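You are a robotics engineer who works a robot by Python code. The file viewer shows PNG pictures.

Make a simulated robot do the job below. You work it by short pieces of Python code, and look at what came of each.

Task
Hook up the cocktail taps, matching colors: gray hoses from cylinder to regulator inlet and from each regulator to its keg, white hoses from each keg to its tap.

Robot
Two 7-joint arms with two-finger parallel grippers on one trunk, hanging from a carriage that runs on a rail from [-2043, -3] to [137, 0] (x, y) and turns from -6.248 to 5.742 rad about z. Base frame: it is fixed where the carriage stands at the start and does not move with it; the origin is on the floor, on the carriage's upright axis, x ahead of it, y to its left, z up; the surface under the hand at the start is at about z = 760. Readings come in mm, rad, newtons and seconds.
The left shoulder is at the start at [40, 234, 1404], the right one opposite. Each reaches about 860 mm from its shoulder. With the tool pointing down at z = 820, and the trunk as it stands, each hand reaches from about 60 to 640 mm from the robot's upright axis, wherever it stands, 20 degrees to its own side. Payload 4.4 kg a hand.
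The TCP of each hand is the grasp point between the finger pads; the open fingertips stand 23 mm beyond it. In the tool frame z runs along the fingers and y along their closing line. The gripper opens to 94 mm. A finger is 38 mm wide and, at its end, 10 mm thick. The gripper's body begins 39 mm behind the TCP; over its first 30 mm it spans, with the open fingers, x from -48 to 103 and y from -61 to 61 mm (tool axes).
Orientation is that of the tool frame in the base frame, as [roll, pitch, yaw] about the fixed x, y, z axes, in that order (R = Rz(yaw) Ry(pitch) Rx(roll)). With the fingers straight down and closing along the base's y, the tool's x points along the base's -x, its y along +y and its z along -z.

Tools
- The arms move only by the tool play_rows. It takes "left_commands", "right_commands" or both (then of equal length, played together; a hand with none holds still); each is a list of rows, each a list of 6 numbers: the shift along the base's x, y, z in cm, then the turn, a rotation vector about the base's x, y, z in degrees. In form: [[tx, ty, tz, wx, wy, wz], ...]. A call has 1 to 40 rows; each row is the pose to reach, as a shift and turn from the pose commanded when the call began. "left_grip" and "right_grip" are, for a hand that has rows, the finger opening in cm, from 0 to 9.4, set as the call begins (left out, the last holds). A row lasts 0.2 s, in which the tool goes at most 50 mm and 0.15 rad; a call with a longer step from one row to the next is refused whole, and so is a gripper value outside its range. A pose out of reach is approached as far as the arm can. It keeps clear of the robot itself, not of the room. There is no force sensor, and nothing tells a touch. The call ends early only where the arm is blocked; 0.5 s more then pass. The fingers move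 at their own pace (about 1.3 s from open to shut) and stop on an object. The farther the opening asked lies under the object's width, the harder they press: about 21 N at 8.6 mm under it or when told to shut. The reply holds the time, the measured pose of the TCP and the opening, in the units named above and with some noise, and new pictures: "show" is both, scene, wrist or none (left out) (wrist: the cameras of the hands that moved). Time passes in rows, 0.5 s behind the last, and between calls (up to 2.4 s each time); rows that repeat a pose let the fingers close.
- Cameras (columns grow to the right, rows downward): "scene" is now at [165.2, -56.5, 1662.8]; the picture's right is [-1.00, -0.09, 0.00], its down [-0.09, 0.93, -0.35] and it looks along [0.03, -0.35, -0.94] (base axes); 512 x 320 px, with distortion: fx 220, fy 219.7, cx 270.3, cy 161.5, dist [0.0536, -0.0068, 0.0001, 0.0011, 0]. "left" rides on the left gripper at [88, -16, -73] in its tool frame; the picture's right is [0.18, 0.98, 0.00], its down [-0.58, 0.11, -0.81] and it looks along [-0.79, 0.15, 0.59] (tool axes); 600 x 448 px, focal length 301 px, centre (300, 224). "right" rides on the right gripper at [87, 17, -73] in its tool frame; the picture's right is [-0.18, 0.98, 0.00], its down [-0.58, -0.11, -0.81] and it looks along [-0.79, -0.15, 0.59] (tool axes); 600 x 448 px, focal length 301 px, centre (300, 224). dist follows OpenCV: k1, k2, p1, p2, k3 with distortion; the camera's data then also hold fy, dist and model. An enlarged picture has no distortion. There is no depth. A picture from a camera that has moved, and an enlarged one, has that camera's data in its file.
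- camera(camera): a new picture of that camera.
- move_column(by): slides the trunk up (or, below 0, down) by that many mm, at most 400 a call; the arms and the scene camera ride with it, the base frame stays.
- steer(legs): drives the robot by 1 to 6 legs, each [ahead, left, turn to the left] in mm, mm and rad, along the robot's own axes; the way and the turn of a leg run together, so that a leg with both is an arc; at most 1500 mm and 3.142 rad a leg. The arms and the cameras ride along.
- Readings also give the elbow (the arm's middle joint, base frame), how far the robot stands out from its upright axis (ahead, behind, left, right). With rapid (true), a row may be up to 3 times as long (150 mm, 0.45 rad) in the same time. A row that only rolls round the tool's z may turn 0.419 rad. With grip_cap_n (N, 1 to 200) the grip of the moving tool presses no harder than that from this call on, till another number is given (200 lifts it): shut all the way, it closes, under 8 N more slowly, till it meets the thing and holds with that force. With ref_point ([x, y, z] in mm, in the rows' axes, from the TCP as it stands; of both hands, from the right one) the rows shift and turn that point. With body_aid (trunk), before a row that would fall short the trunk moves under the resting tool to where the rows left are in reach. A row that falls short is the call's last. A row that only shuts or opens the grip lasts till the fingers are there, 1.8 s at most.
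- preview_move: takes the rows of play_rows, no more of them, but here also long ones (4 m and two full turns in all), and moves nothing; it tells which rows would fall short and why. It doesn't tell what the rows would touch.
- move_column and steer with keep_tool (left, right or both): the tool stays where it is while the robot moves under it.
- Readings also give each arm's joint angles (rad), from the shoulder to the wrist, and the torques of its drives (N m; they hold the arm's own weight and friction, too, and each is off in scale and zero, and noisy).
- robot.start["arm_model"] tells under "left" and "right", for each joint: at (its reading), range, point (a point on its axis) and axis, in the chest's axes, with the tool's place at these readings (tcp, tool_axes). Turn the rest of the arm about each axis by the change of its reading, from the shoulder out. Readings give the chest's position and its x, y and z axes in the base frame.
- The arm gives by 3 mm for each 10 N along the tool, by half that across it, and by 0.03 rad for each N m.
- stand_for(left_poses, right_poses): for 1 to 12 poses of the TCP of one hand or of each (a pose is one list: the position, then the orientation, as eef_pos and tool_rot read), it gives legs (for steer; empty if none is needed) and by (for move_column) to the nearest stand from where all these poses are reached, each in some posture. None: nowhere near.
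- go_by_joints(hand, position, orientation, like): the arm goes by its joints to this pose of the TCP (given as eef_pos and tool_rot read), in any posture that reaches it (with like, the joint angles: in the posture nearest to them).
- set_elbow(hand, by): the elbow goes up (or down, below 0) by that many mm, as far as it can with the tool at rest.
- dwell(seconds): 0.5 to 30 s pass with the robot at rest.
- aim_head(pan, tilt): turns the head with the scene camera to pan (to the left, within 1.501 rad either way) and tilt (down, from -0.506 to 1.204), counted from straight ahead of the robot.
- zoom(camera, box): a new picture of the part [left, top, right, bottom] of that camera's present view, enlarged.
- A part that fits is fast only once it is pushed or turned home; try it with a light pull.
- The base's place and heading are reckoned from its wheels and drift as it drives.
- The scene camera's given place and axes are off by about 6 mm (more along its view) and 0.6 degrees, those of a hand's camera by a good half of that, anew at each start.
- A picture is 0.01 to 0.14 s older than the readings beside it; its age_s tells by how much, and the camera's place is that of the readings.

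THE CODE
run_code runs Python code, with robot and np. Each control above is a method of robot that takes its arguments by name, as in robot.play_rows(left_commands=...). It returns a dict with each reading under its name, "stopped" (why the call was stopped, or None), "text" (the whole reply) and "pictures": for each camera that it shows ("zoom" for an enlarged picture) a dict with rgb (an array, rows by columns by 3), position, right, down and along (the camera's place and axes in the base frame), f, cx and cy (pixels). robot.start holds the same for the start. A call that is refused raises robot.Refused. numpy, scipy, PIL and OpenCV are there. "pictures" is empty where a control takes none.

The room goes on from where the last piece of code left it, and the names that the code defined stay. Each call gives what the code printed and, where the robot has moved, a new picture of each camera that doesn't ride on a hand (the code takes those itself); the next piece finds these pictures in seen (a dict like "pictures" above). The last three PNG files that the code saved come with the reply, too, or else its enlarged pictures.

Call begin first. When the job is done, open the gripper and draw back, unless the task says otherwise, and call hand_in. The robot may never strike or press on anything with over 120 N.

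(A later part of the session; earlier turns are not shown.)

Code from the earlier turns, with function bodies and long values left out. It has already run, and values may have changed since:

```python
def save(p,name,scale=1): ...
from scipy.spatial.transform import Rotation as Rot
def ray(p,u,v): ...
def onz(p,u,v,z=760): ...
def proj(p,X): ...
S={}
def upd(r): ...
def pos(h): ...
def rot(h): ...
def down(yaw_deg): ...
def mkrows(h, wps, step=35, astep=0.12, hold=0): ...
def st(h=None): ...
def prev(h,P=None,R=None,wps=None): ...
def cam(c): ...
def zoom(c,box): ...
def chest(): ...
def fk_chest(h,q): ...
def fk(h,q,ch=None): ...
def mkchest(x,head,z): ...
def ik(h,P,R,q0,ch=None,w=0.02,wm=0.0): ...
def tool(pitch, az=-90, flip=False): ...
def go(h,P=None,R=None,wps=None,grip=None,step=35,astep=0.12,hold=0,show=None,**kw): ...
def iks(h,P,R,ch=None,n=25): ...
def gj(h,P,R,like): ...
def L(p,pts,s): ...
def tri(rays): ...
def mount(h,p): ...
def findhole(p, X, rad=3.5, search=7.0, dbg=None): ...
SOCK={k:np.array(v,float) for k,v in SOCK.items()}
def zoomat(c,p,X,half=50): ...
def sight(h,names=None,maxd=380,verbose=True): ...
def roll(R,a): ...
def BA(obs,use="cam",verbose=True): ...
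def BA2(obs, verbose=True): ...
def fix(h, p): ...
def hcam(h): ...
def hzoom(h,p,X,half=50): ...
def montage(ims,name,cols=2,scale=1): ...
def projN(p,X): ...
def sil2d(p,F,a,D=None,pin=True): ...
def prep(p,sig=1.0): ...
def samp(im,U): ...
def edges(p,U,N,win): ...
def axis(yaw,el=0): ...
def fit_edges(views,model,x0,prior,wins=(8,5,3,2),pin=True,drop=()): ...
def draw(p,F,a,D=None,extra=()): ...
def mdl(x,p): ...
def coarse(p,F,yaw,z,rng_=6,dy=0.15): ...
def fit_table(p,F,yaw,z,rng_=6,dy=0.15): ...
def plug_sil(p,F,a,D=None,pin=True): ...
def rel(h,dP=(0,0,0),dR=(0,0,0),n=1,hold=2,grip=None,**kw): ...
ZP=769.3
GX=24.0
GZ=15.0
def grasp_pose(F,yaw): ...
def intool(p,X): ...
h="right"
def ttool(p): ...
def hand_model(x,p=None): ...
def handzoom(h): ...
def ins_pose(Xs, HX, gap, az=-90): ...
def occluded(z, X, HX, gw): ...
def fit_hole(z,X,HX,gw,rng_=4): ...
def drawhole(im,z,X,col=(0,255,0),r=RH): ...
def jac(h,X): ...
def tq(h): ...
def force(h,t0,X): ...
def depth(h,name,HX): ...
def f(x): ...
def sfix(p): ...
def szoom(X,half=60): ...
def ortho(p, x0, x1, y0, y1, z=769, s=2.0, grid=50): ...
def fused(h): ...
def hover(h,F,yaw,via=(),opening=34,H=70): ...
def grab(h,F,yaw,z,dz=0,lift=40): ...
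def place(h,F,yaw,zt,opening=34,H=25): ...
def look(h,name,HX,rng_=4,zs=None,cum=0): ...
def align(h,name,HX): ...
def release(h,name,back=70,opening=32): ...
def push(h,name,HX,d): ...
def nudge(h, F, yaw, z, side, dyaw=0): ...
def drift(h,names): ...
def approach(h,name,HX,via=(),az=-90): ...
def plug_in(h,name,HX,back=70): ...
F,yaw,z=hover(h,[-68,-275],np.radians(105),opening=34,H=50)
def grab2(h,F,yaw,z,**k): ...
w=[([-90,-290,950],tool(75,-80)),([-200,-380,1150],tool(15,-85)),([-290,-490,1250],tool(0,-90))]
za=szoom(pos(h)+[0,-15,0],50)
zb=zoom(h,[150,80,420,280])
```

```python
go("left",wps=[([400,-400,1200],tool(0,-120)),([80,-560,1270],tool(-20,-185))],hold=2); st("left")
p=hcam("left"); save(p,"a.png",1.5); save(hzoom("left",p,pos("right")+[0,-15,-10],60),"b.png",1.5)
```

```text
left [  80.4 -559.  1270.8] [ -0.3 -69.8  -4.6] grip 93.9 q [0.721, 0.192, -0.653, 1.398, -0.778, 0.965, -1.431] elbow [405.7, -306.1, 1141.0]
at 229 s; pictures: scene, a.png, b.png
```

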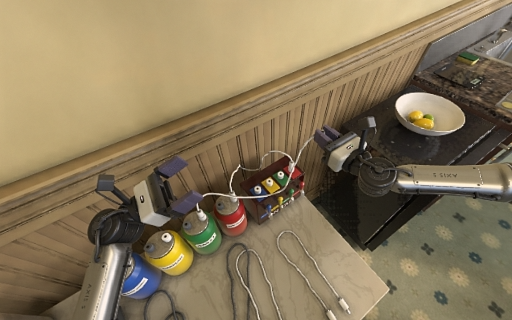

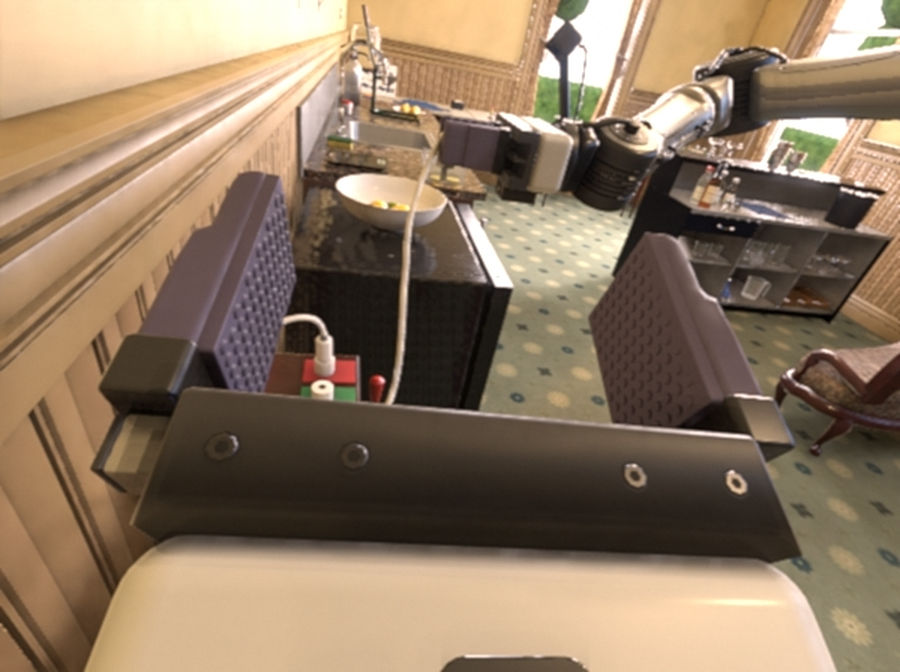

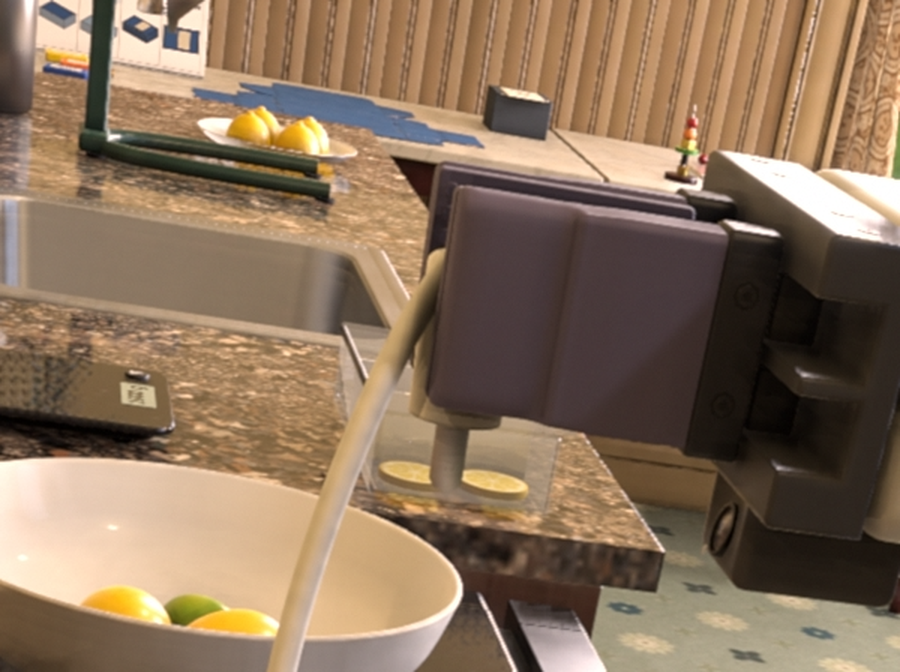

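```python
go("left",[200,-500,1250],tool(10,-170),hold=0)
go(h,wps=[([-320,-540,1310],tool(0)),([-320,-650,1310],tool(0)),([-270,-665,1200],tool(0))],step=25,hold=3); st(h)
upd(robot.aim_head(pan=-0.2,tilt=1.15))
save(szoom([-120,-620,1050],90),"a.png",2); p=hcam("left"); save(hzoom("left",p,[-150,-620,1020],130),"b.png",1.5)
```

```text
right [-271.5 -664.7 1202. ] [-160.5  -89.8 -109.5] grip 17.5 q [0.597, 0.873, -0.7, 1.611, -0.464, -0.456, -1.674] elbow [-389.0, -200.2, 1206.0]
at 235 s; pictures: scene, a.png, b.png
```

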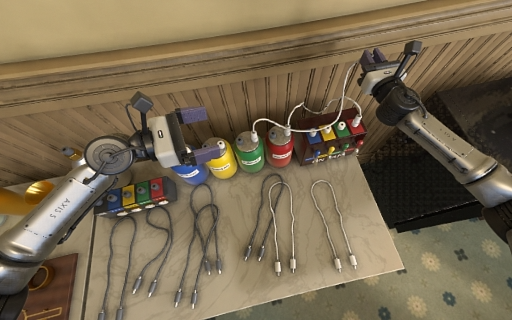

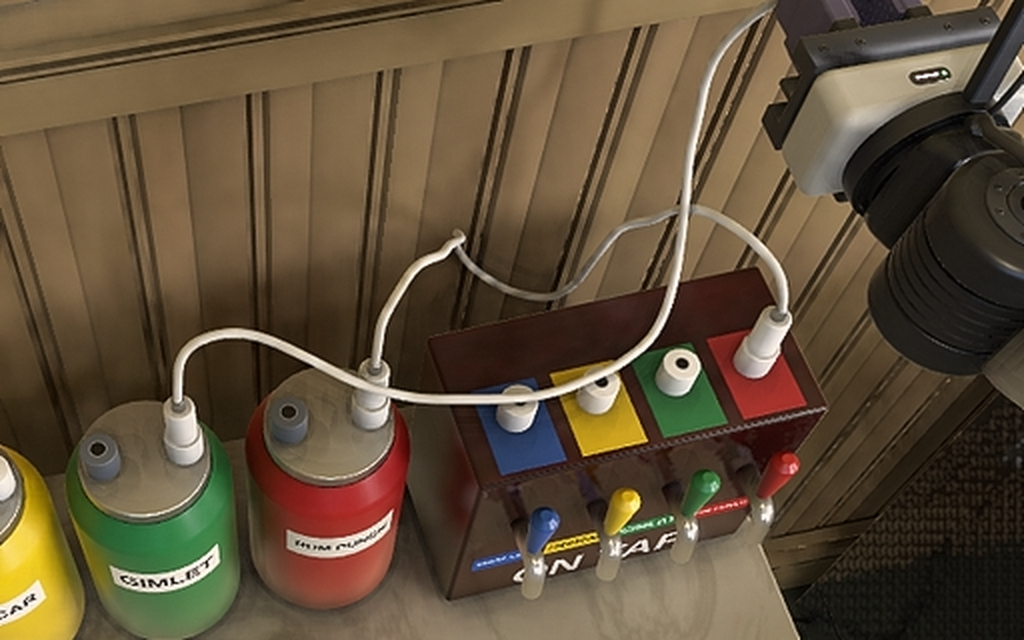

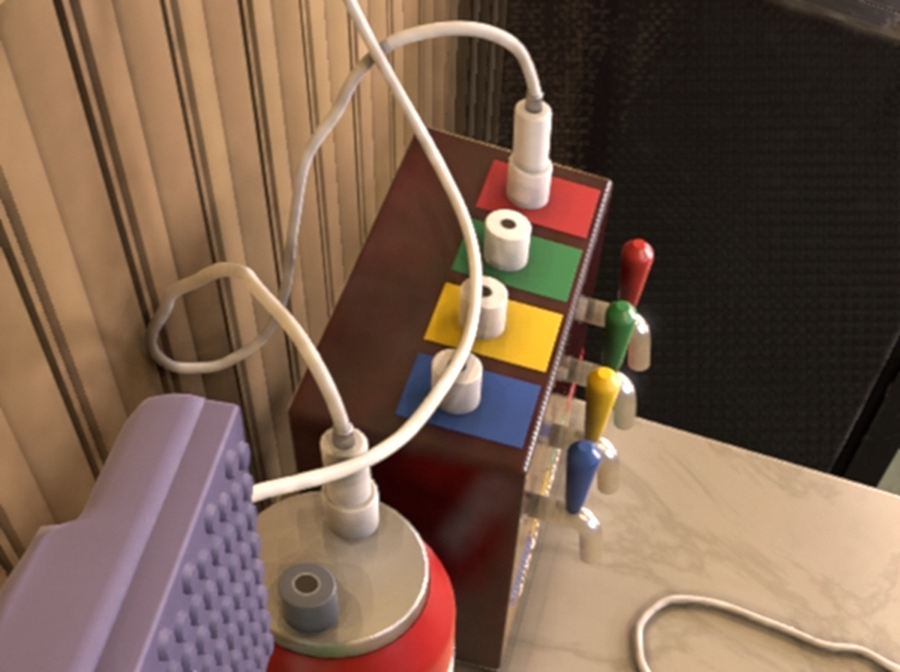

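```python
go("left",[260,-470,1250],tool(10,-165),hold=0)
w=[([-230,-600,1320],tool(0)),([-90,-600,1480],tool(-10)),([-70,-650,1530],tool(-10))]
prev(h,wps=w)
go(h,wps=w,step=25,hold=3); st(h)
save(szoom([-60,-620,1200],120),"a.png",2); p=hcam("left"); save(p,"b.png",1.5)
```

```text
every row is in reach
right [ -70.2 -650.  1529.5] [ -0.1 -79.9  90.4] grip 17.5 q [1.269, 0.6, -0.86, 1.876, -0.016, -1.119, -2.129] elbow [-308.2, -347.9, 1326.0]
at 240 s; pictures: scene, a.png, b.png
```

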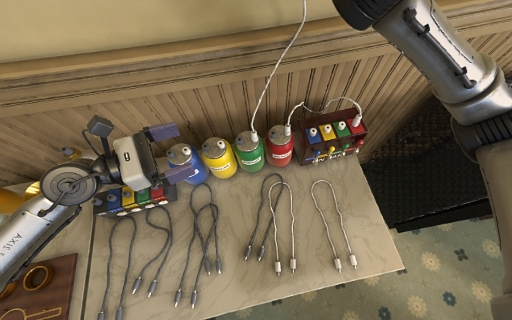

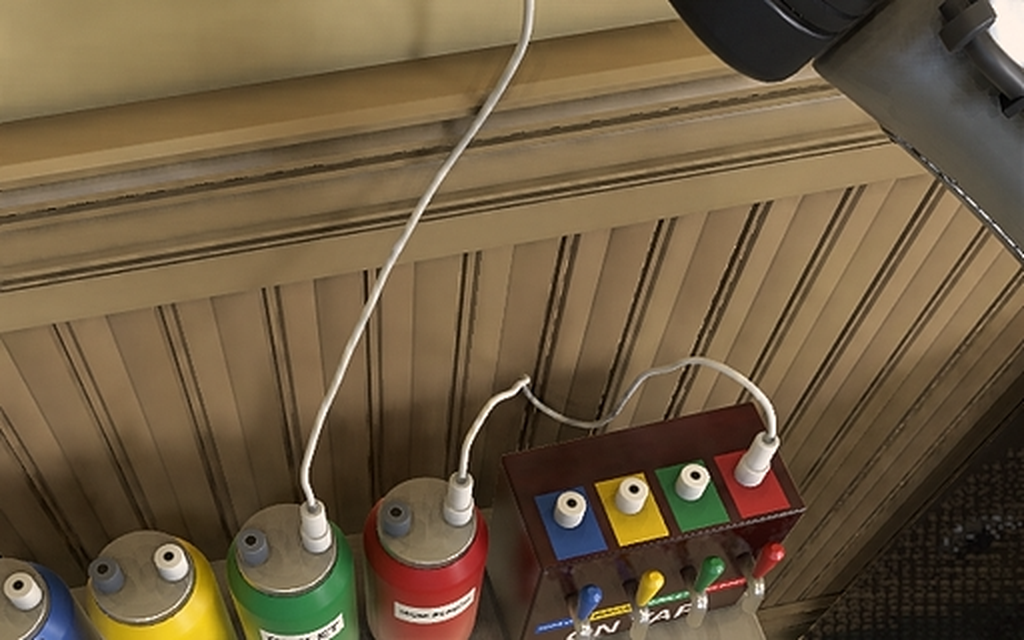

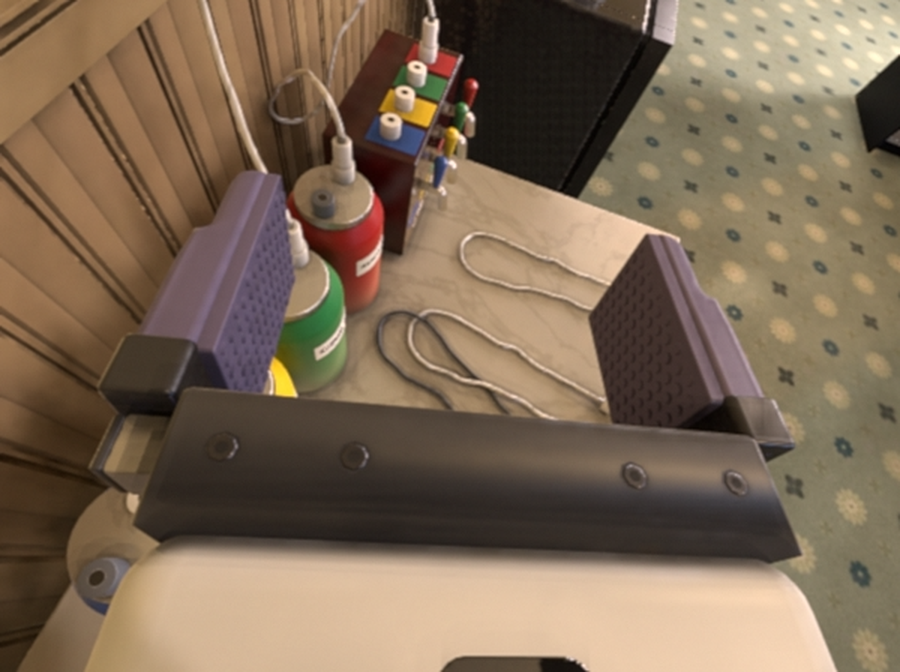

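```python
go(h,wps=[([-200,-660,1400],tool(-5)),([-250,-665,1250],tool(0)),([-242,-660,1150],tool(0))],step=22,hold=3); st(h)
save(szoom([-100,-640,1050],90),"a.png",2); p=hcam("left"); save(hzoom("left",p,[-100,-640,1040],130),"b.png",1.5)
```

```text
right [-240.  -658.4 1148.7] [-78.2 -89.8 167.8] grip 17.5 q [0.473, 0.728, -0.592, 1.567, -0.63, -0.422, -1.677] elbow [-351.8, -190.2, 1156.7]
at 245 s; pictures: scene, a.png, b.png
```

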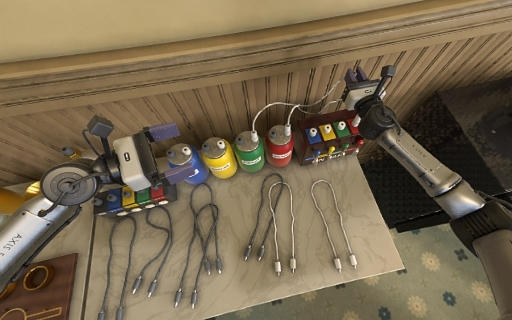

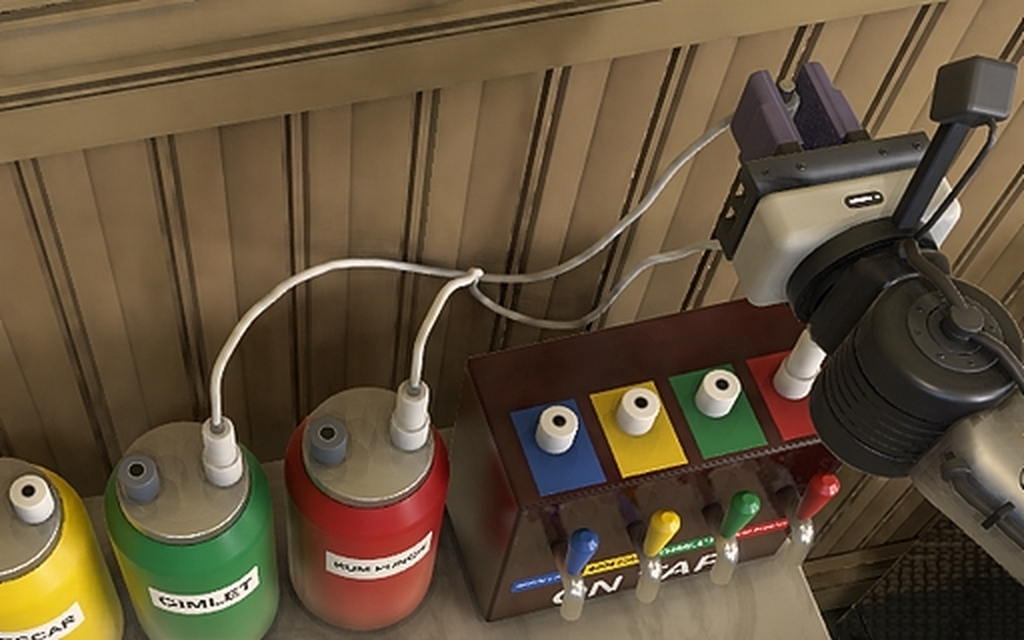

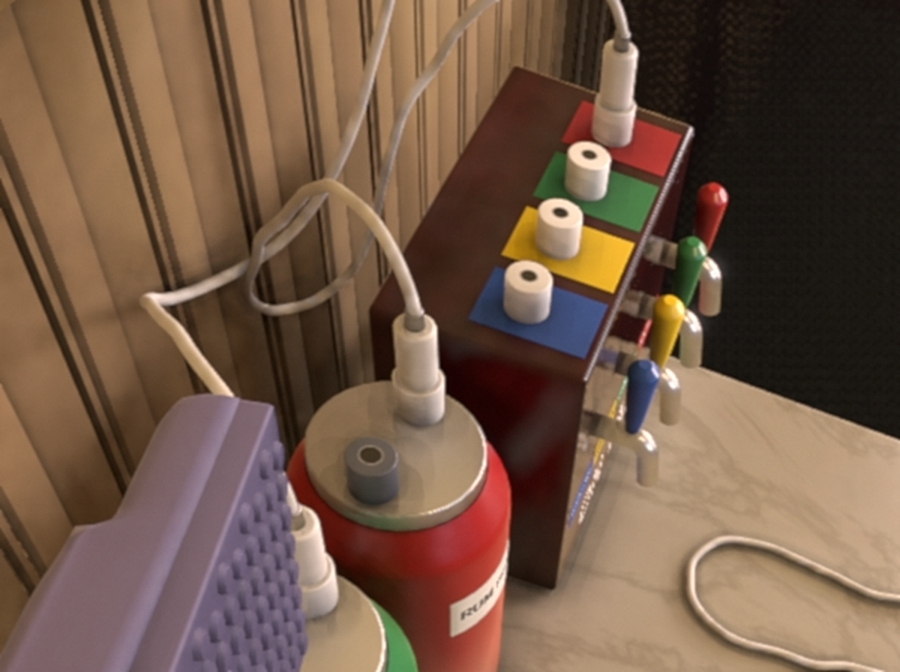

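```python
HX=np.array([-25.5,0.1,15.65,0.003])
d,z=approach(h,"tG",HX,via=[([-242,-615,1110],tool(0))])
p=hcam("left"); save(hzoom("left",p,[-220,-620,1000],70),"b.png",1.5)
```

```text
tG hole-map [-0.45 -0.55  0.  ] score 0.38 vis 0.60 hole-tip [  0.63   1.68 -13.03] axis [-0.002 -0.003 -1.   ]
at 248 s; pictures: scene, d.png, b.png
```

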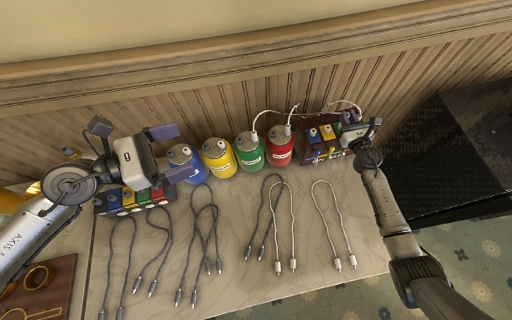

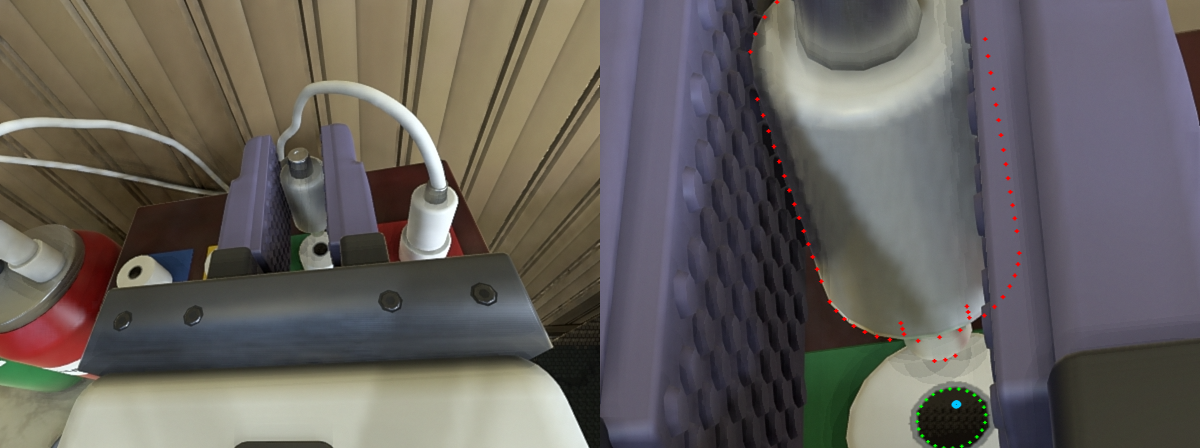

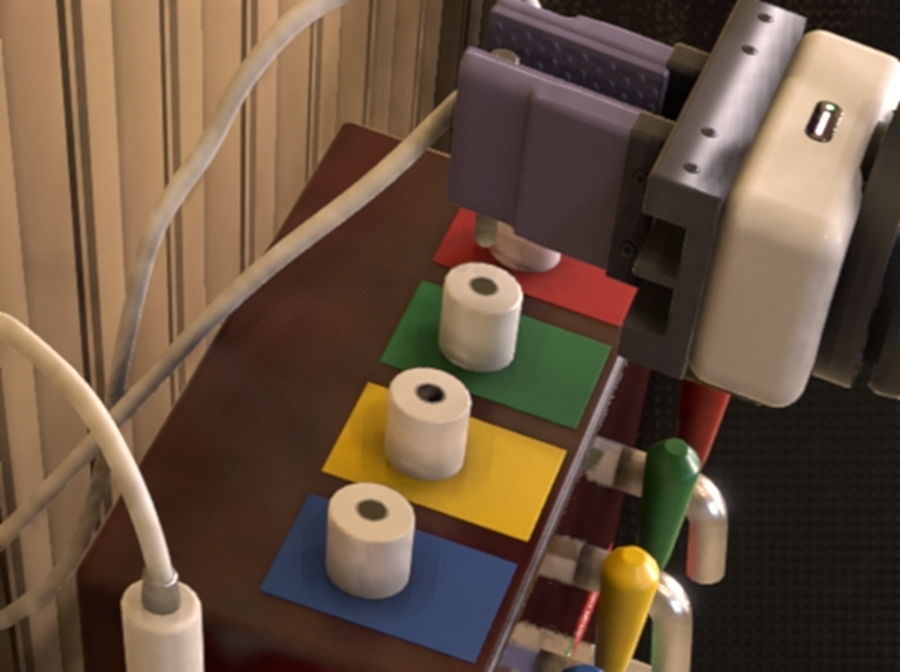

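```python
zl1=hzoom("left",p,[-220,-620,1000],70)
go("left",[200,-480,1080],tool(-15,-175),hold=2); st("left")
d=align(h,"tG",HX); assert np.hypot(d[0],d[1])<1.3
ok=push(h,"tG",HX,d)
p=hcam("left"); zl2=hzoom("left",p,[-220,-550,970],70); save(zl2,"d.png",1.5); print(pos(h))
```

```text
left [ 201.3 -481.8 1082.7] [  0.2 -74.9   5.2] grip 93.9 q [0.305, 0.424, -0.569, 1.484, -0.724, 1.033, -1.775] elbow [491.2, -173.7, 1079.6]
tG hole-map [-0.15 -0.45  0.  ] score 0.36 vis 0.60 hole-tip [  0.86   1.86 -13.15] axis [-0.002 -0.004 -1.   ]
tG hole-map [0.3  0.65 0.  ] score 0.47 vis 0.31 hole-tip [-1.04  0.15 -7.28] axis [-0.001  0.006 -1.   ]
tG hole-map [ 0.1 -0.6  0. ] score 0.44 vis 0.33 hole-tip [-0.4   0.07 -3.97] axis [-0.002  0.007 -1.   ]
depth:force 1.2:1 3.1:2 4.0:3 6.5:4 8.7:5 8.7:8 9.2:10 12.7:10 13.2:9 14.2:9 14.3:12 14.4:14 15.1:19 last F [ 1.7  3.7 18.8]
pull 14.6:11 14.9:4 14.4:-3 14.4:-5 held
[-241.6 -600.9  994.2]
at 262 s; pictures: scene, a.png, b.png, d.png
```

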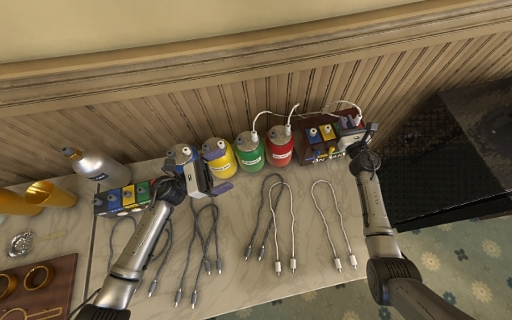

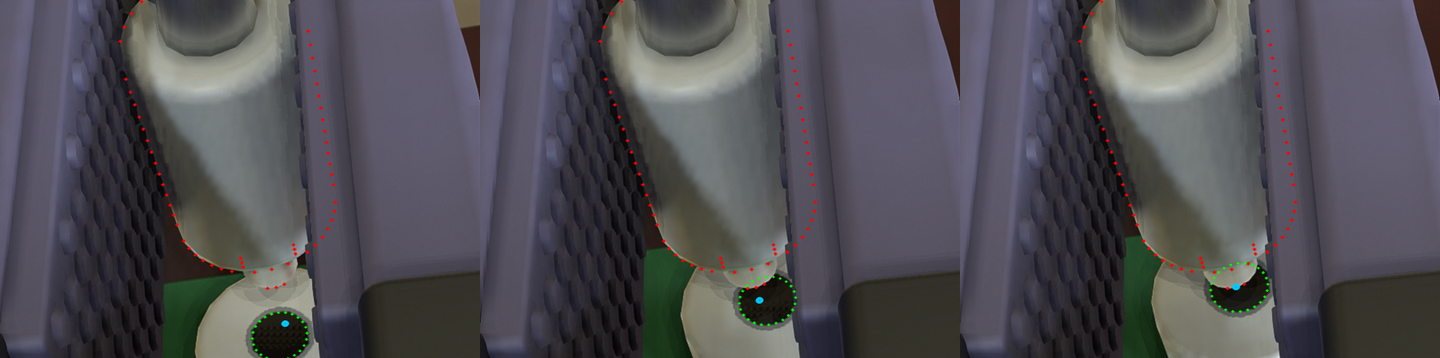

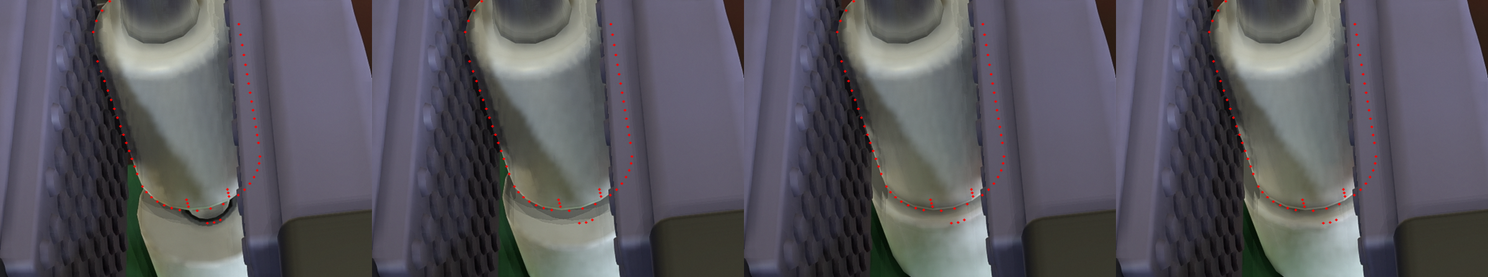

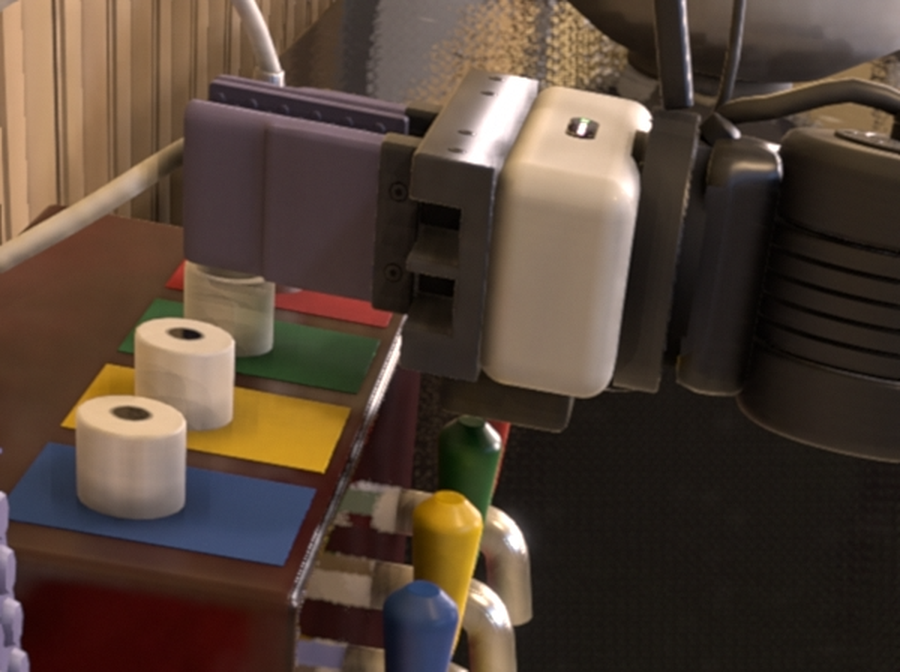

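```python
print("green top",tri([ray(zl1,676/1.5,447/1.5),ray(zl2,470/1.5,421/1.5)]))
print("yellow top",tri([ray(zl1,629/1.5,553/1.5),ray(zl2,448/1.5,497/1.5)]))
release(h,"tG")
p=hcam("left"); zl3=hzoom("left",p,[-220,-550,970],70); save(zl3,"d.png",1.5)
```

```text
green top (array([-245.18452116, -545.19464724,  938.22798037]), [0.3, 0.3])
yellow top (array([-190.37049778, -544.15088864,  938.44170453]), [0.5, 0.5])
at 265 s; pictures: scene, c.png, d.png
```

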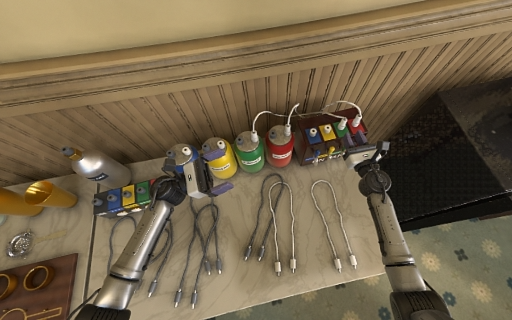

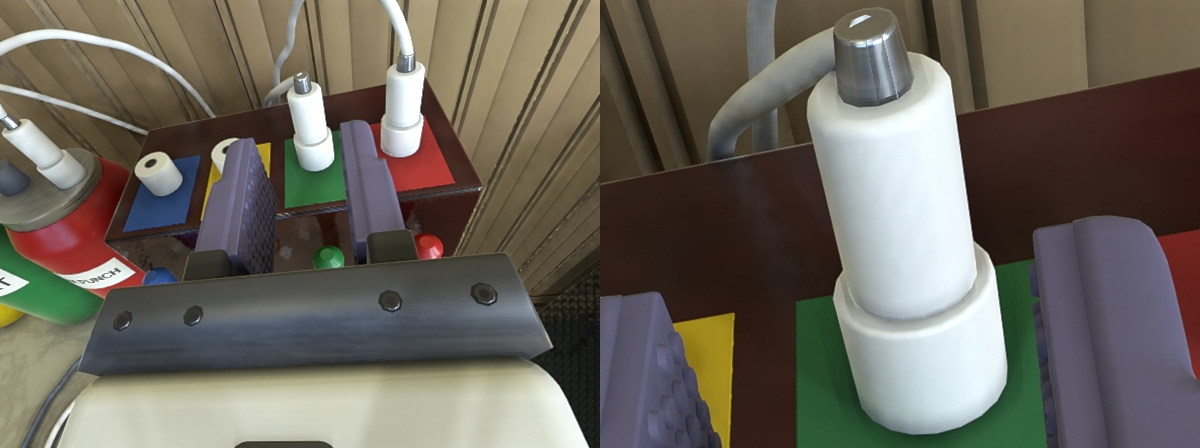

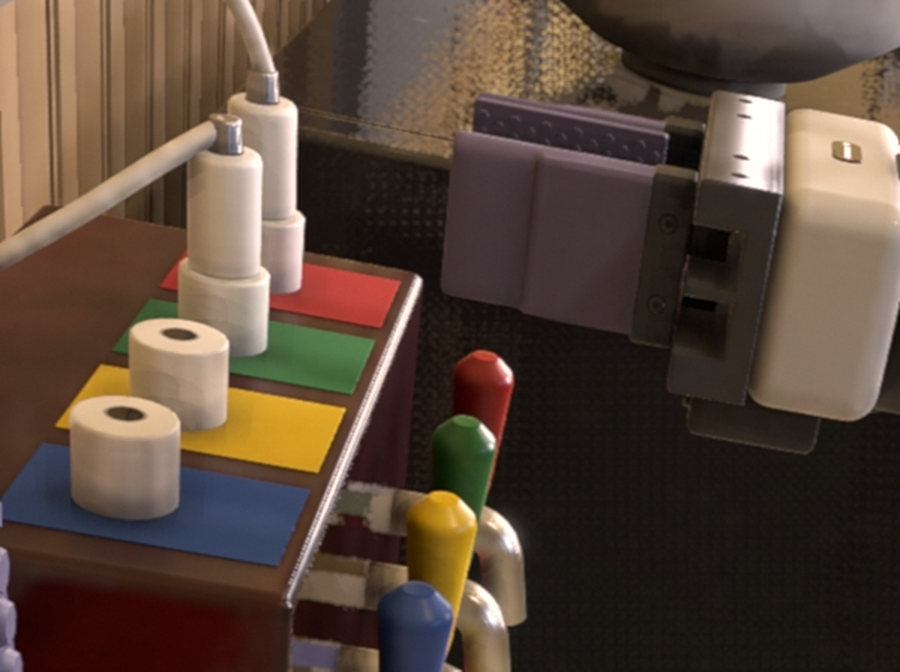

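```python
go("left",wps=[([330,-420,1120],tool(0,-140)),([560,-380,1120],tool(20,-90))],hold=0); st("left")
upd(robot.aim_head(pan=0,tilt=1.2))
go(h,wps=[([-240,-430,1040],tool(5)),([-150,-260,950],tool(60))])
F,yaw,z=hover(h,[-122,-155],np.radians(90),opening=36)
for az in(-90,-72):
    P,R=ins_pose(SOCK["kYw"],HX,12,az); print(az); prev(h,wps=[([-100,-230,950],tool(75)),([120,-400,1050],R),(P+[0,0,30],R),(P-[0,0,38],R)])
```

```text
left [ 557.7 -379.6 1121.2] [179.  -70.2 -89.3] grip 93.9 q [-0.899, 1.206, 0.253, 2.262, -0.518, -0.562, -1.478] elbow [709.9, 35.1, 1299.1]
!! off target [-2.7  3.1  0.1] 
plug [-120.7 -154.   769.3] yaw 87.2 e 0.38 in tool [-24.7   0.9  38.5] | free [-120.67 -153.54  768.36    1.52   -0.03]
-90
every row is in reach
-72
every row is in reach
at 275 s; pictures: scene, a.png
```

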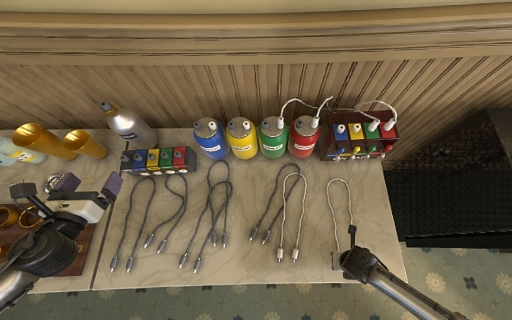

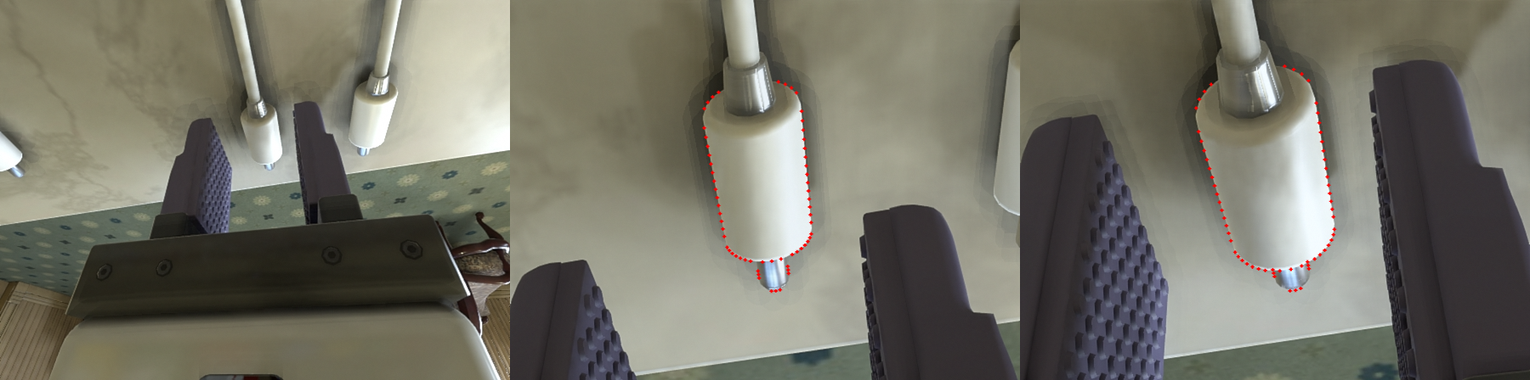

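```python
def grab(h,F,yaw,z,dz=0,lift=40):
    P,R=grasp_pose(F,yaw); P=P+[0,0,dz]; T0=tq(h)
    rel(h,P+[0,0,6]-z["tP"],(R*Rot.from_matrix(z["tR"]).inv()).as_rotvec(),n=3,hold=2)
    p=hcam(h); z2=hzoom(h,p,F-axis(yaw)*10,90); F1,yaw1,e=fit_table(z2,F,yaw,ZP,1.5,0.0)
    P1,R=grasp_pose(F1,yaw1); d=P1+[0,0,dz]-z2["tP"]; d[2]=0.5*d[2]-3.0; d[:2]=np.clip(d[:2],-1.5,1.5)
    rel(h,d,n=2,hold=2); p=hcam(h); f=force(h,T0,F); ez=p["tP"][2]-ZP
    print("down: tcp z %.1f"%p["tP"][2],"F",f.round(1),"expected in tool",intool(p,F1).round(1))
    rel(h,hold=0,grip=0); rel(h,hold=1); ez=(ez+hcam(h)["tP"][2]-ZP+GZ+dz)/3+0.3
    z=handzoom(h); t=ttool(z); xx0,e=fit_edges([t],hand_model,[-GX,0.1,ez,0],[3,0.4,0.3,0.006],wins=(10,6,4,3,2),pin=False); im0=draw(t,*hand_model(xx0))
    rel(h,[0,0,lift],n=2+int(lift/25),hold=2); z=handzoom(h); t=ttool(z)
    xx,e1=fit_edges([t],hand_model,xx0,[0.3,0.2,0.2,0.004],wins=(5,3,2),pin=False)
    print("in hand",xx0.round(3),"%.2f"%e,"lifted",xx.round(3),"%.2f"%e1,"grip",S[h+"_grip_width"])
    xx=(xx+xx0)/2; montage([im0,draw(t,*hand_model(xx))],"b.png",2,0.8)
    return xx
HX=grab(h,F,yaw,z)
go(h,wps=[([-100,-230,950],tool(75)),([120,-400,1050],tool(0,-78))],step=30,hold=1)
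d,z=approach(h,"kYw",HX,via=[([200,-560,1065],tool(0,-78))],az=-78); st(h)
```

```text
down: tcp z 785.1 F [-0.3  0.1  1.7] expected in tool [-23.9  -0.5  16. ]
in hand [-25.199   0.144  16.231   0.012] 0.17 lifted [-25.308   0.067  16.092   0.011] 0.12 grip 17.6
kYw hole-map [1.15 0.35 0.  ] score 0.48 vis 0.46 hole-tip [  0.69  -0.86 -11.78] axis [ 0.003 -0.002 -1.   ]
right [ 201.3 -618.7 1020.9] [-174.1  -89.5  -83.9] grip 17.6 q [0.51, -0.079, -0.927, 1.07, -1.349, -0.625, -1.391] elbow [-58.7, -235.3, 1087.2]
at 287 s; pictures: scene, b.png, d.png
```

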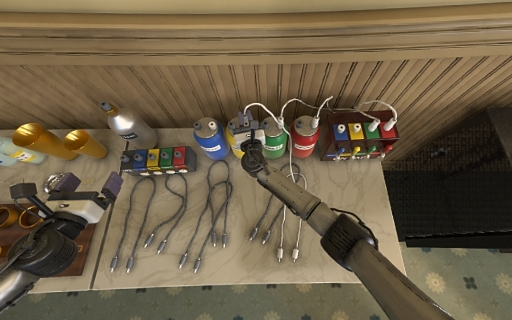

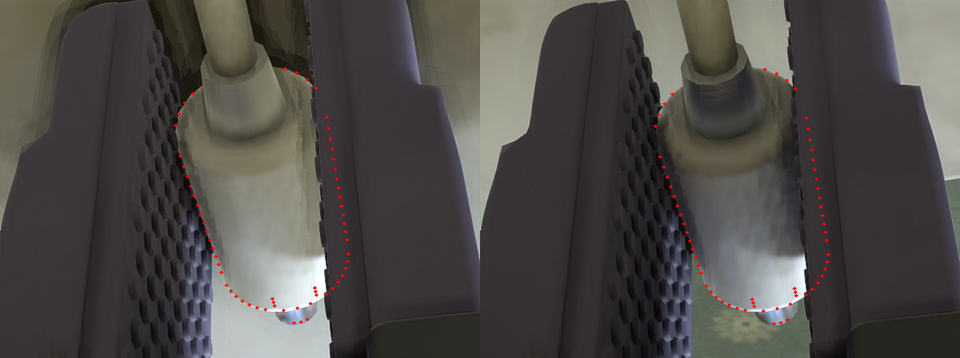

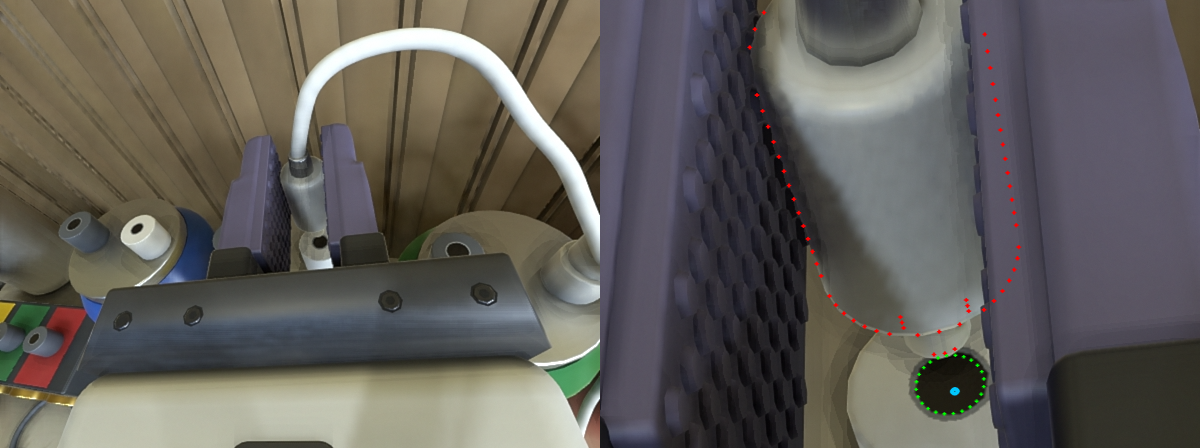

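```python
ok=plug_in(h,"kYw",HX)
if ok:
    go(h,wps=[([150,-440,1050],tool(0,-80)),([-260,-330,1060],tool(30))],hold=1)
    z=szoom([30,-340,769],85); save({"rgb":ortho(z,-220,280,-520,-130,s=2.0)},"d.png")
```

```text
kYw hole-map [1.15 0.35 0.  ] score 0.48 vis 0.46 hole-tip [  0.69  -0.86 -11.78] axis [ 0.003 -0.002 -1.   ]
kYw hole-map [ 0.5 -1.1  0. ] score 0.43 vis 0.42 hole-tip [-0.06  0.89 -6.74] axis [-0.006 -0.002 -1.   ]
kYw hole-map [0.45 0.45 0.  ] score 0.32 vis 0.38 hole-tip [ 0.12 -0.16 -3.97] axis [-0.005 -0.003 -1.   ]
depth:force 2.5:-0 3.0:1 3.7:4 6.8:4 9.0:5 9.5:10 9.6:11 13.0:10 13.7:9 14.9:11 15.2:15 last F [-3.2  4.7 15. ]
pull 14.7:5 14.3:-0 15.1:-2 15.0:-7 held
at 305 s; pictures: scene, b.png, c.png, d.png
```

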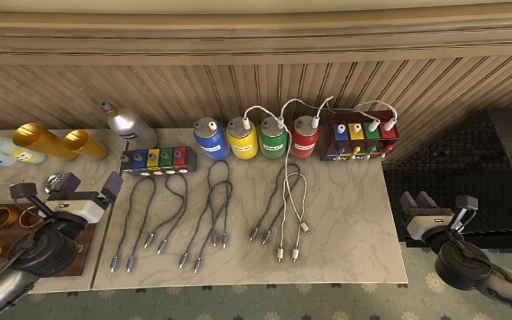

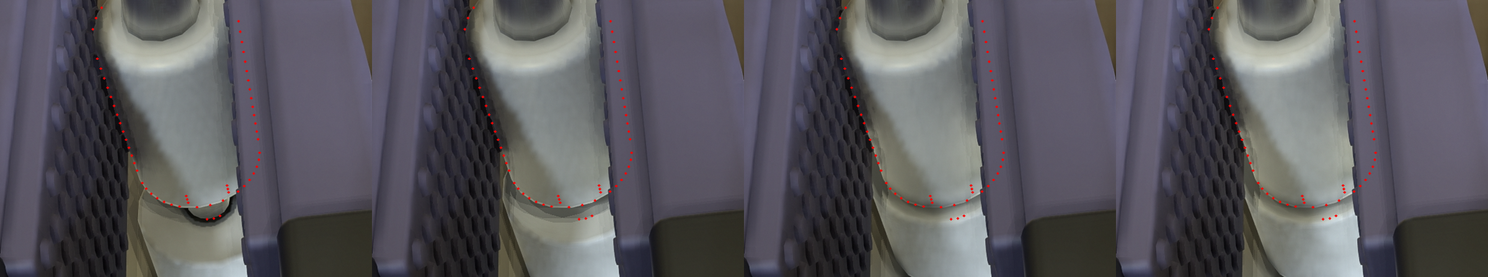

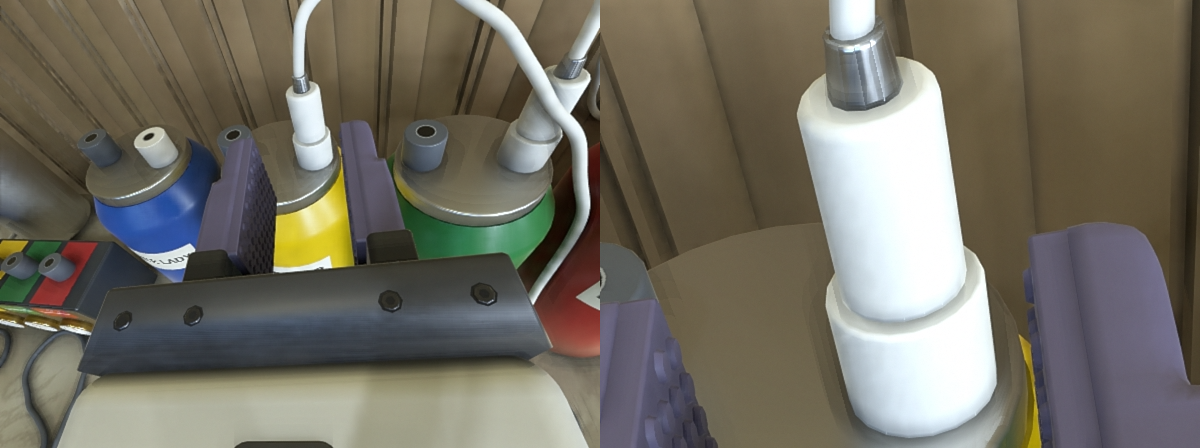

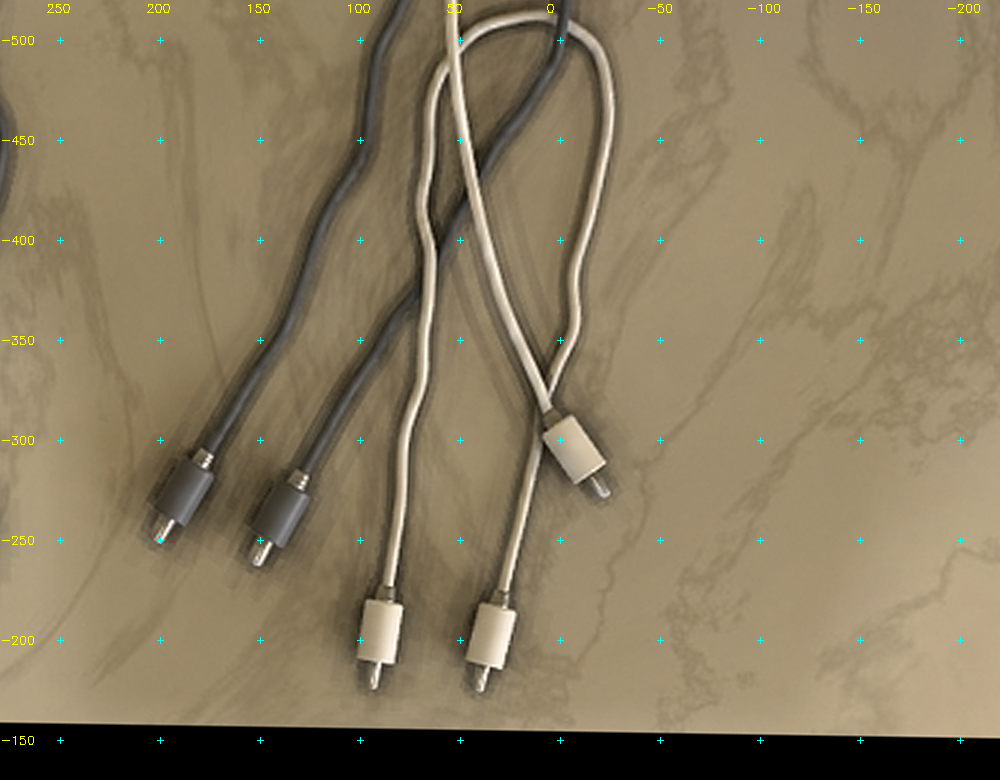

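```python
F,yaw,z=hover(h,[-16,-283],np.radians(124),via=[([-60,-280,950],tool(75,-60))],opening=28)
HX=grab(h,F,yaw,z,dz=4.5,lift=20)
assert S[h+"_grip_width"]>15
place(h,[-80,-320],np.radians(130),790.5)
F,yaw,z=hover(h,[-80,-320],np.radians(130),opening=34,H=50)
```

```text
plug [ -15.1 -281.3  769.3] yaw 125.1 e 0.07 in tool [-24.3  -0.1  39.3] | free [ -15.21 -280.99  768.94    2.18   -0.  ]
down: tcp z 789.0 F [0.4 0.2 1.5] expected in tool [-23.8   1.8  19.6]
in hand [-24.749   0.014  19.802  -0.003] 0.10 lifted [-24.727   0.005  19.779  -0.005] 0.07 grip 17.8
plug [ -74.8 -317.1  769.3] yaw 130.7 e 0.09 in tool [-23.8  -0.   39.6] | free [ -75.05 -316.69  768.77    2.28    0.  ]
at 320 s; pictures: scene, b.png, a.png
```

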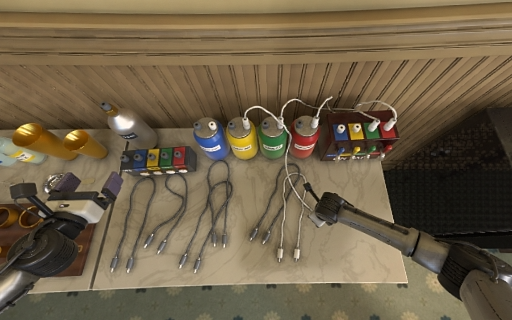

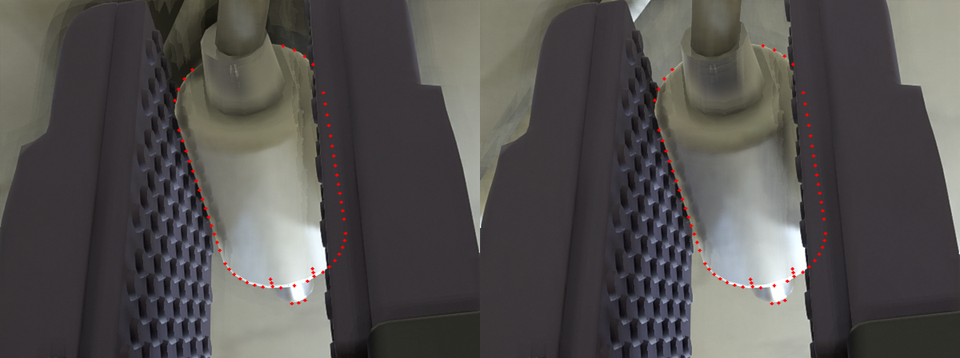

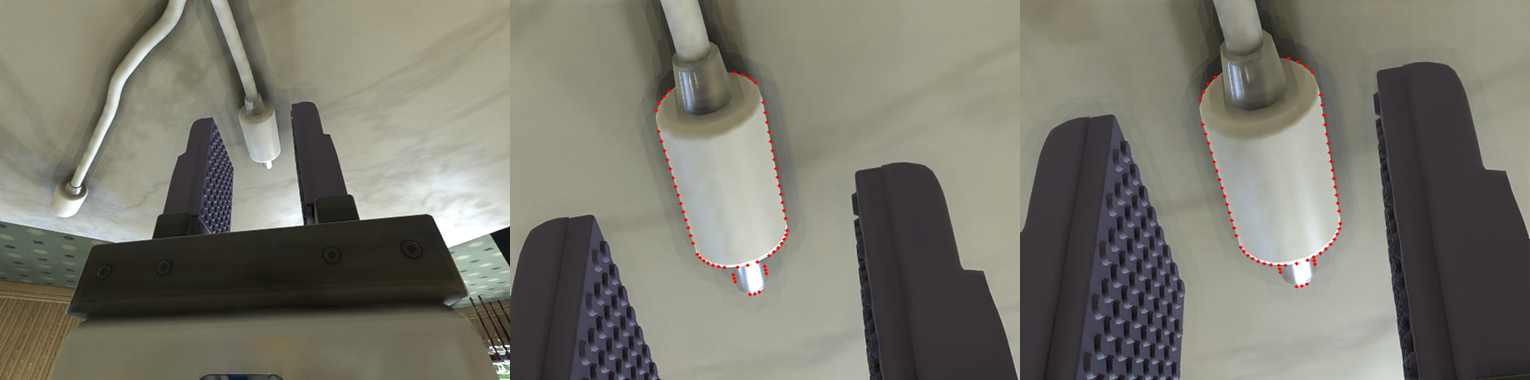

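```python
HX=grab(h,F,yaw,z)
w=[([-50,-340,950],tool(75,-65)),([0,-450,1180],tool(15,-85)),([20,-560,1400],tool(-5,-90))]
prev(h,wps=w+[([20,-650,1460],tool(-5))])
go(h,wps=w,step=30,hold=3); st(h)
save(szoom([50,-600,1150],130),"a.png",2); save(cam(h),"c.png")
```

```text
down: tcp z 784.2 F [-0.5 -0.  -0.5] expected in tool [-22.7   0.1  15. ]
in hand [-25.219   0.017  16.088   0.001] 0.12 lifted [-25.39    0.003  16.243   0.005] 0.12 grip 17.4
every row is in reach
right [  20.  -560.7 1399. ] [ -1.5 -85.3  91.7] grip 17.4 q [0.881, 0.377, -0.829, 2.164, -0.342, -1.381, -2.234] elbow [-232.4, -323.0, 1193.7]
at 330 s; pictures: scene, b.png, a.png, c.png
```

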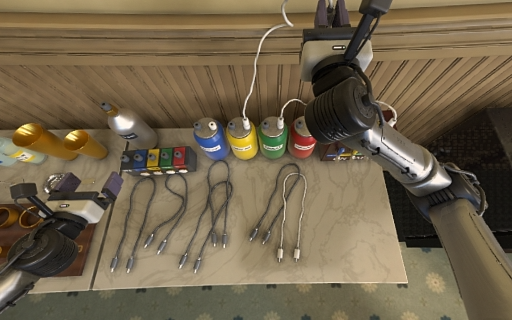

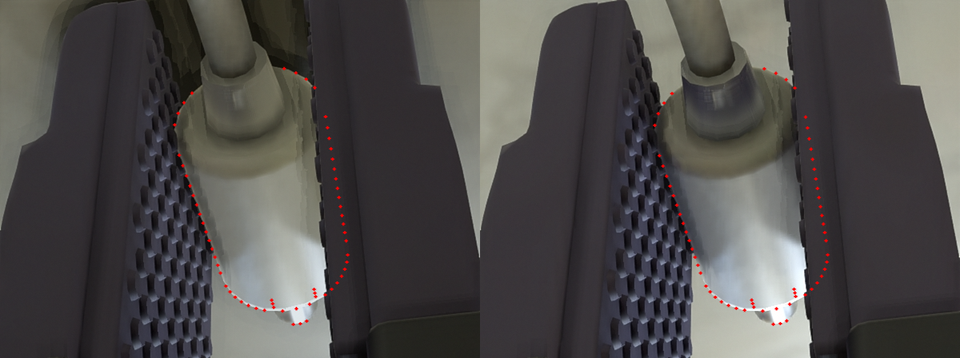

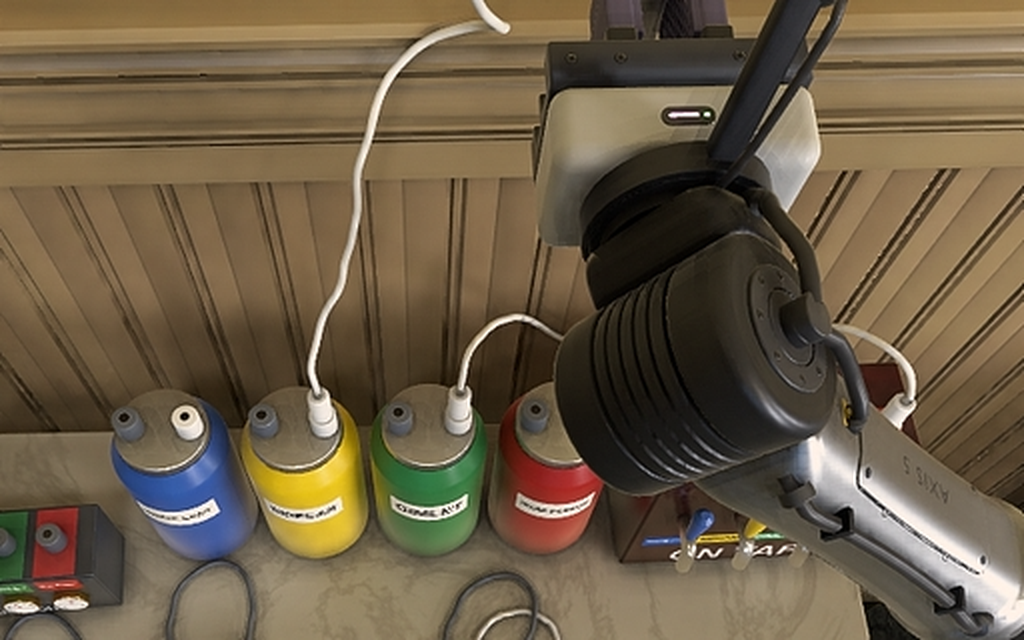

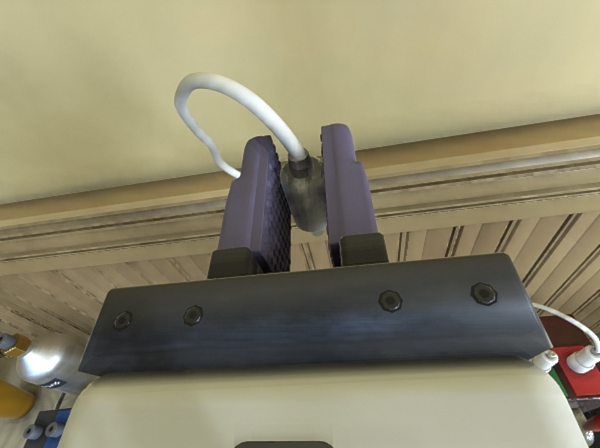

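```python
go(h,wps=[([10,-640,1400],tool(-5)),([-110,-655,1310],tool(0)),([-187,-660,1180],tool(0)),([-187,-650,1130],tool(0))],step=22,hold=2)
save(szoom([0,-640,1050],100),"a.png",2)
d,z=approach(h,"tY",HX,via=[([-187,-610,1100],tool(0))])
```

```text
tY hole-map [ 0.1  -0.85  0.  ] score 0.45 vis 0.38 hole-tip [ -1.52  -1.06 -13.23] axis [-0.001  0.001 -1.   ]
at 337 s; pictures: scene, a.png, d.png
```

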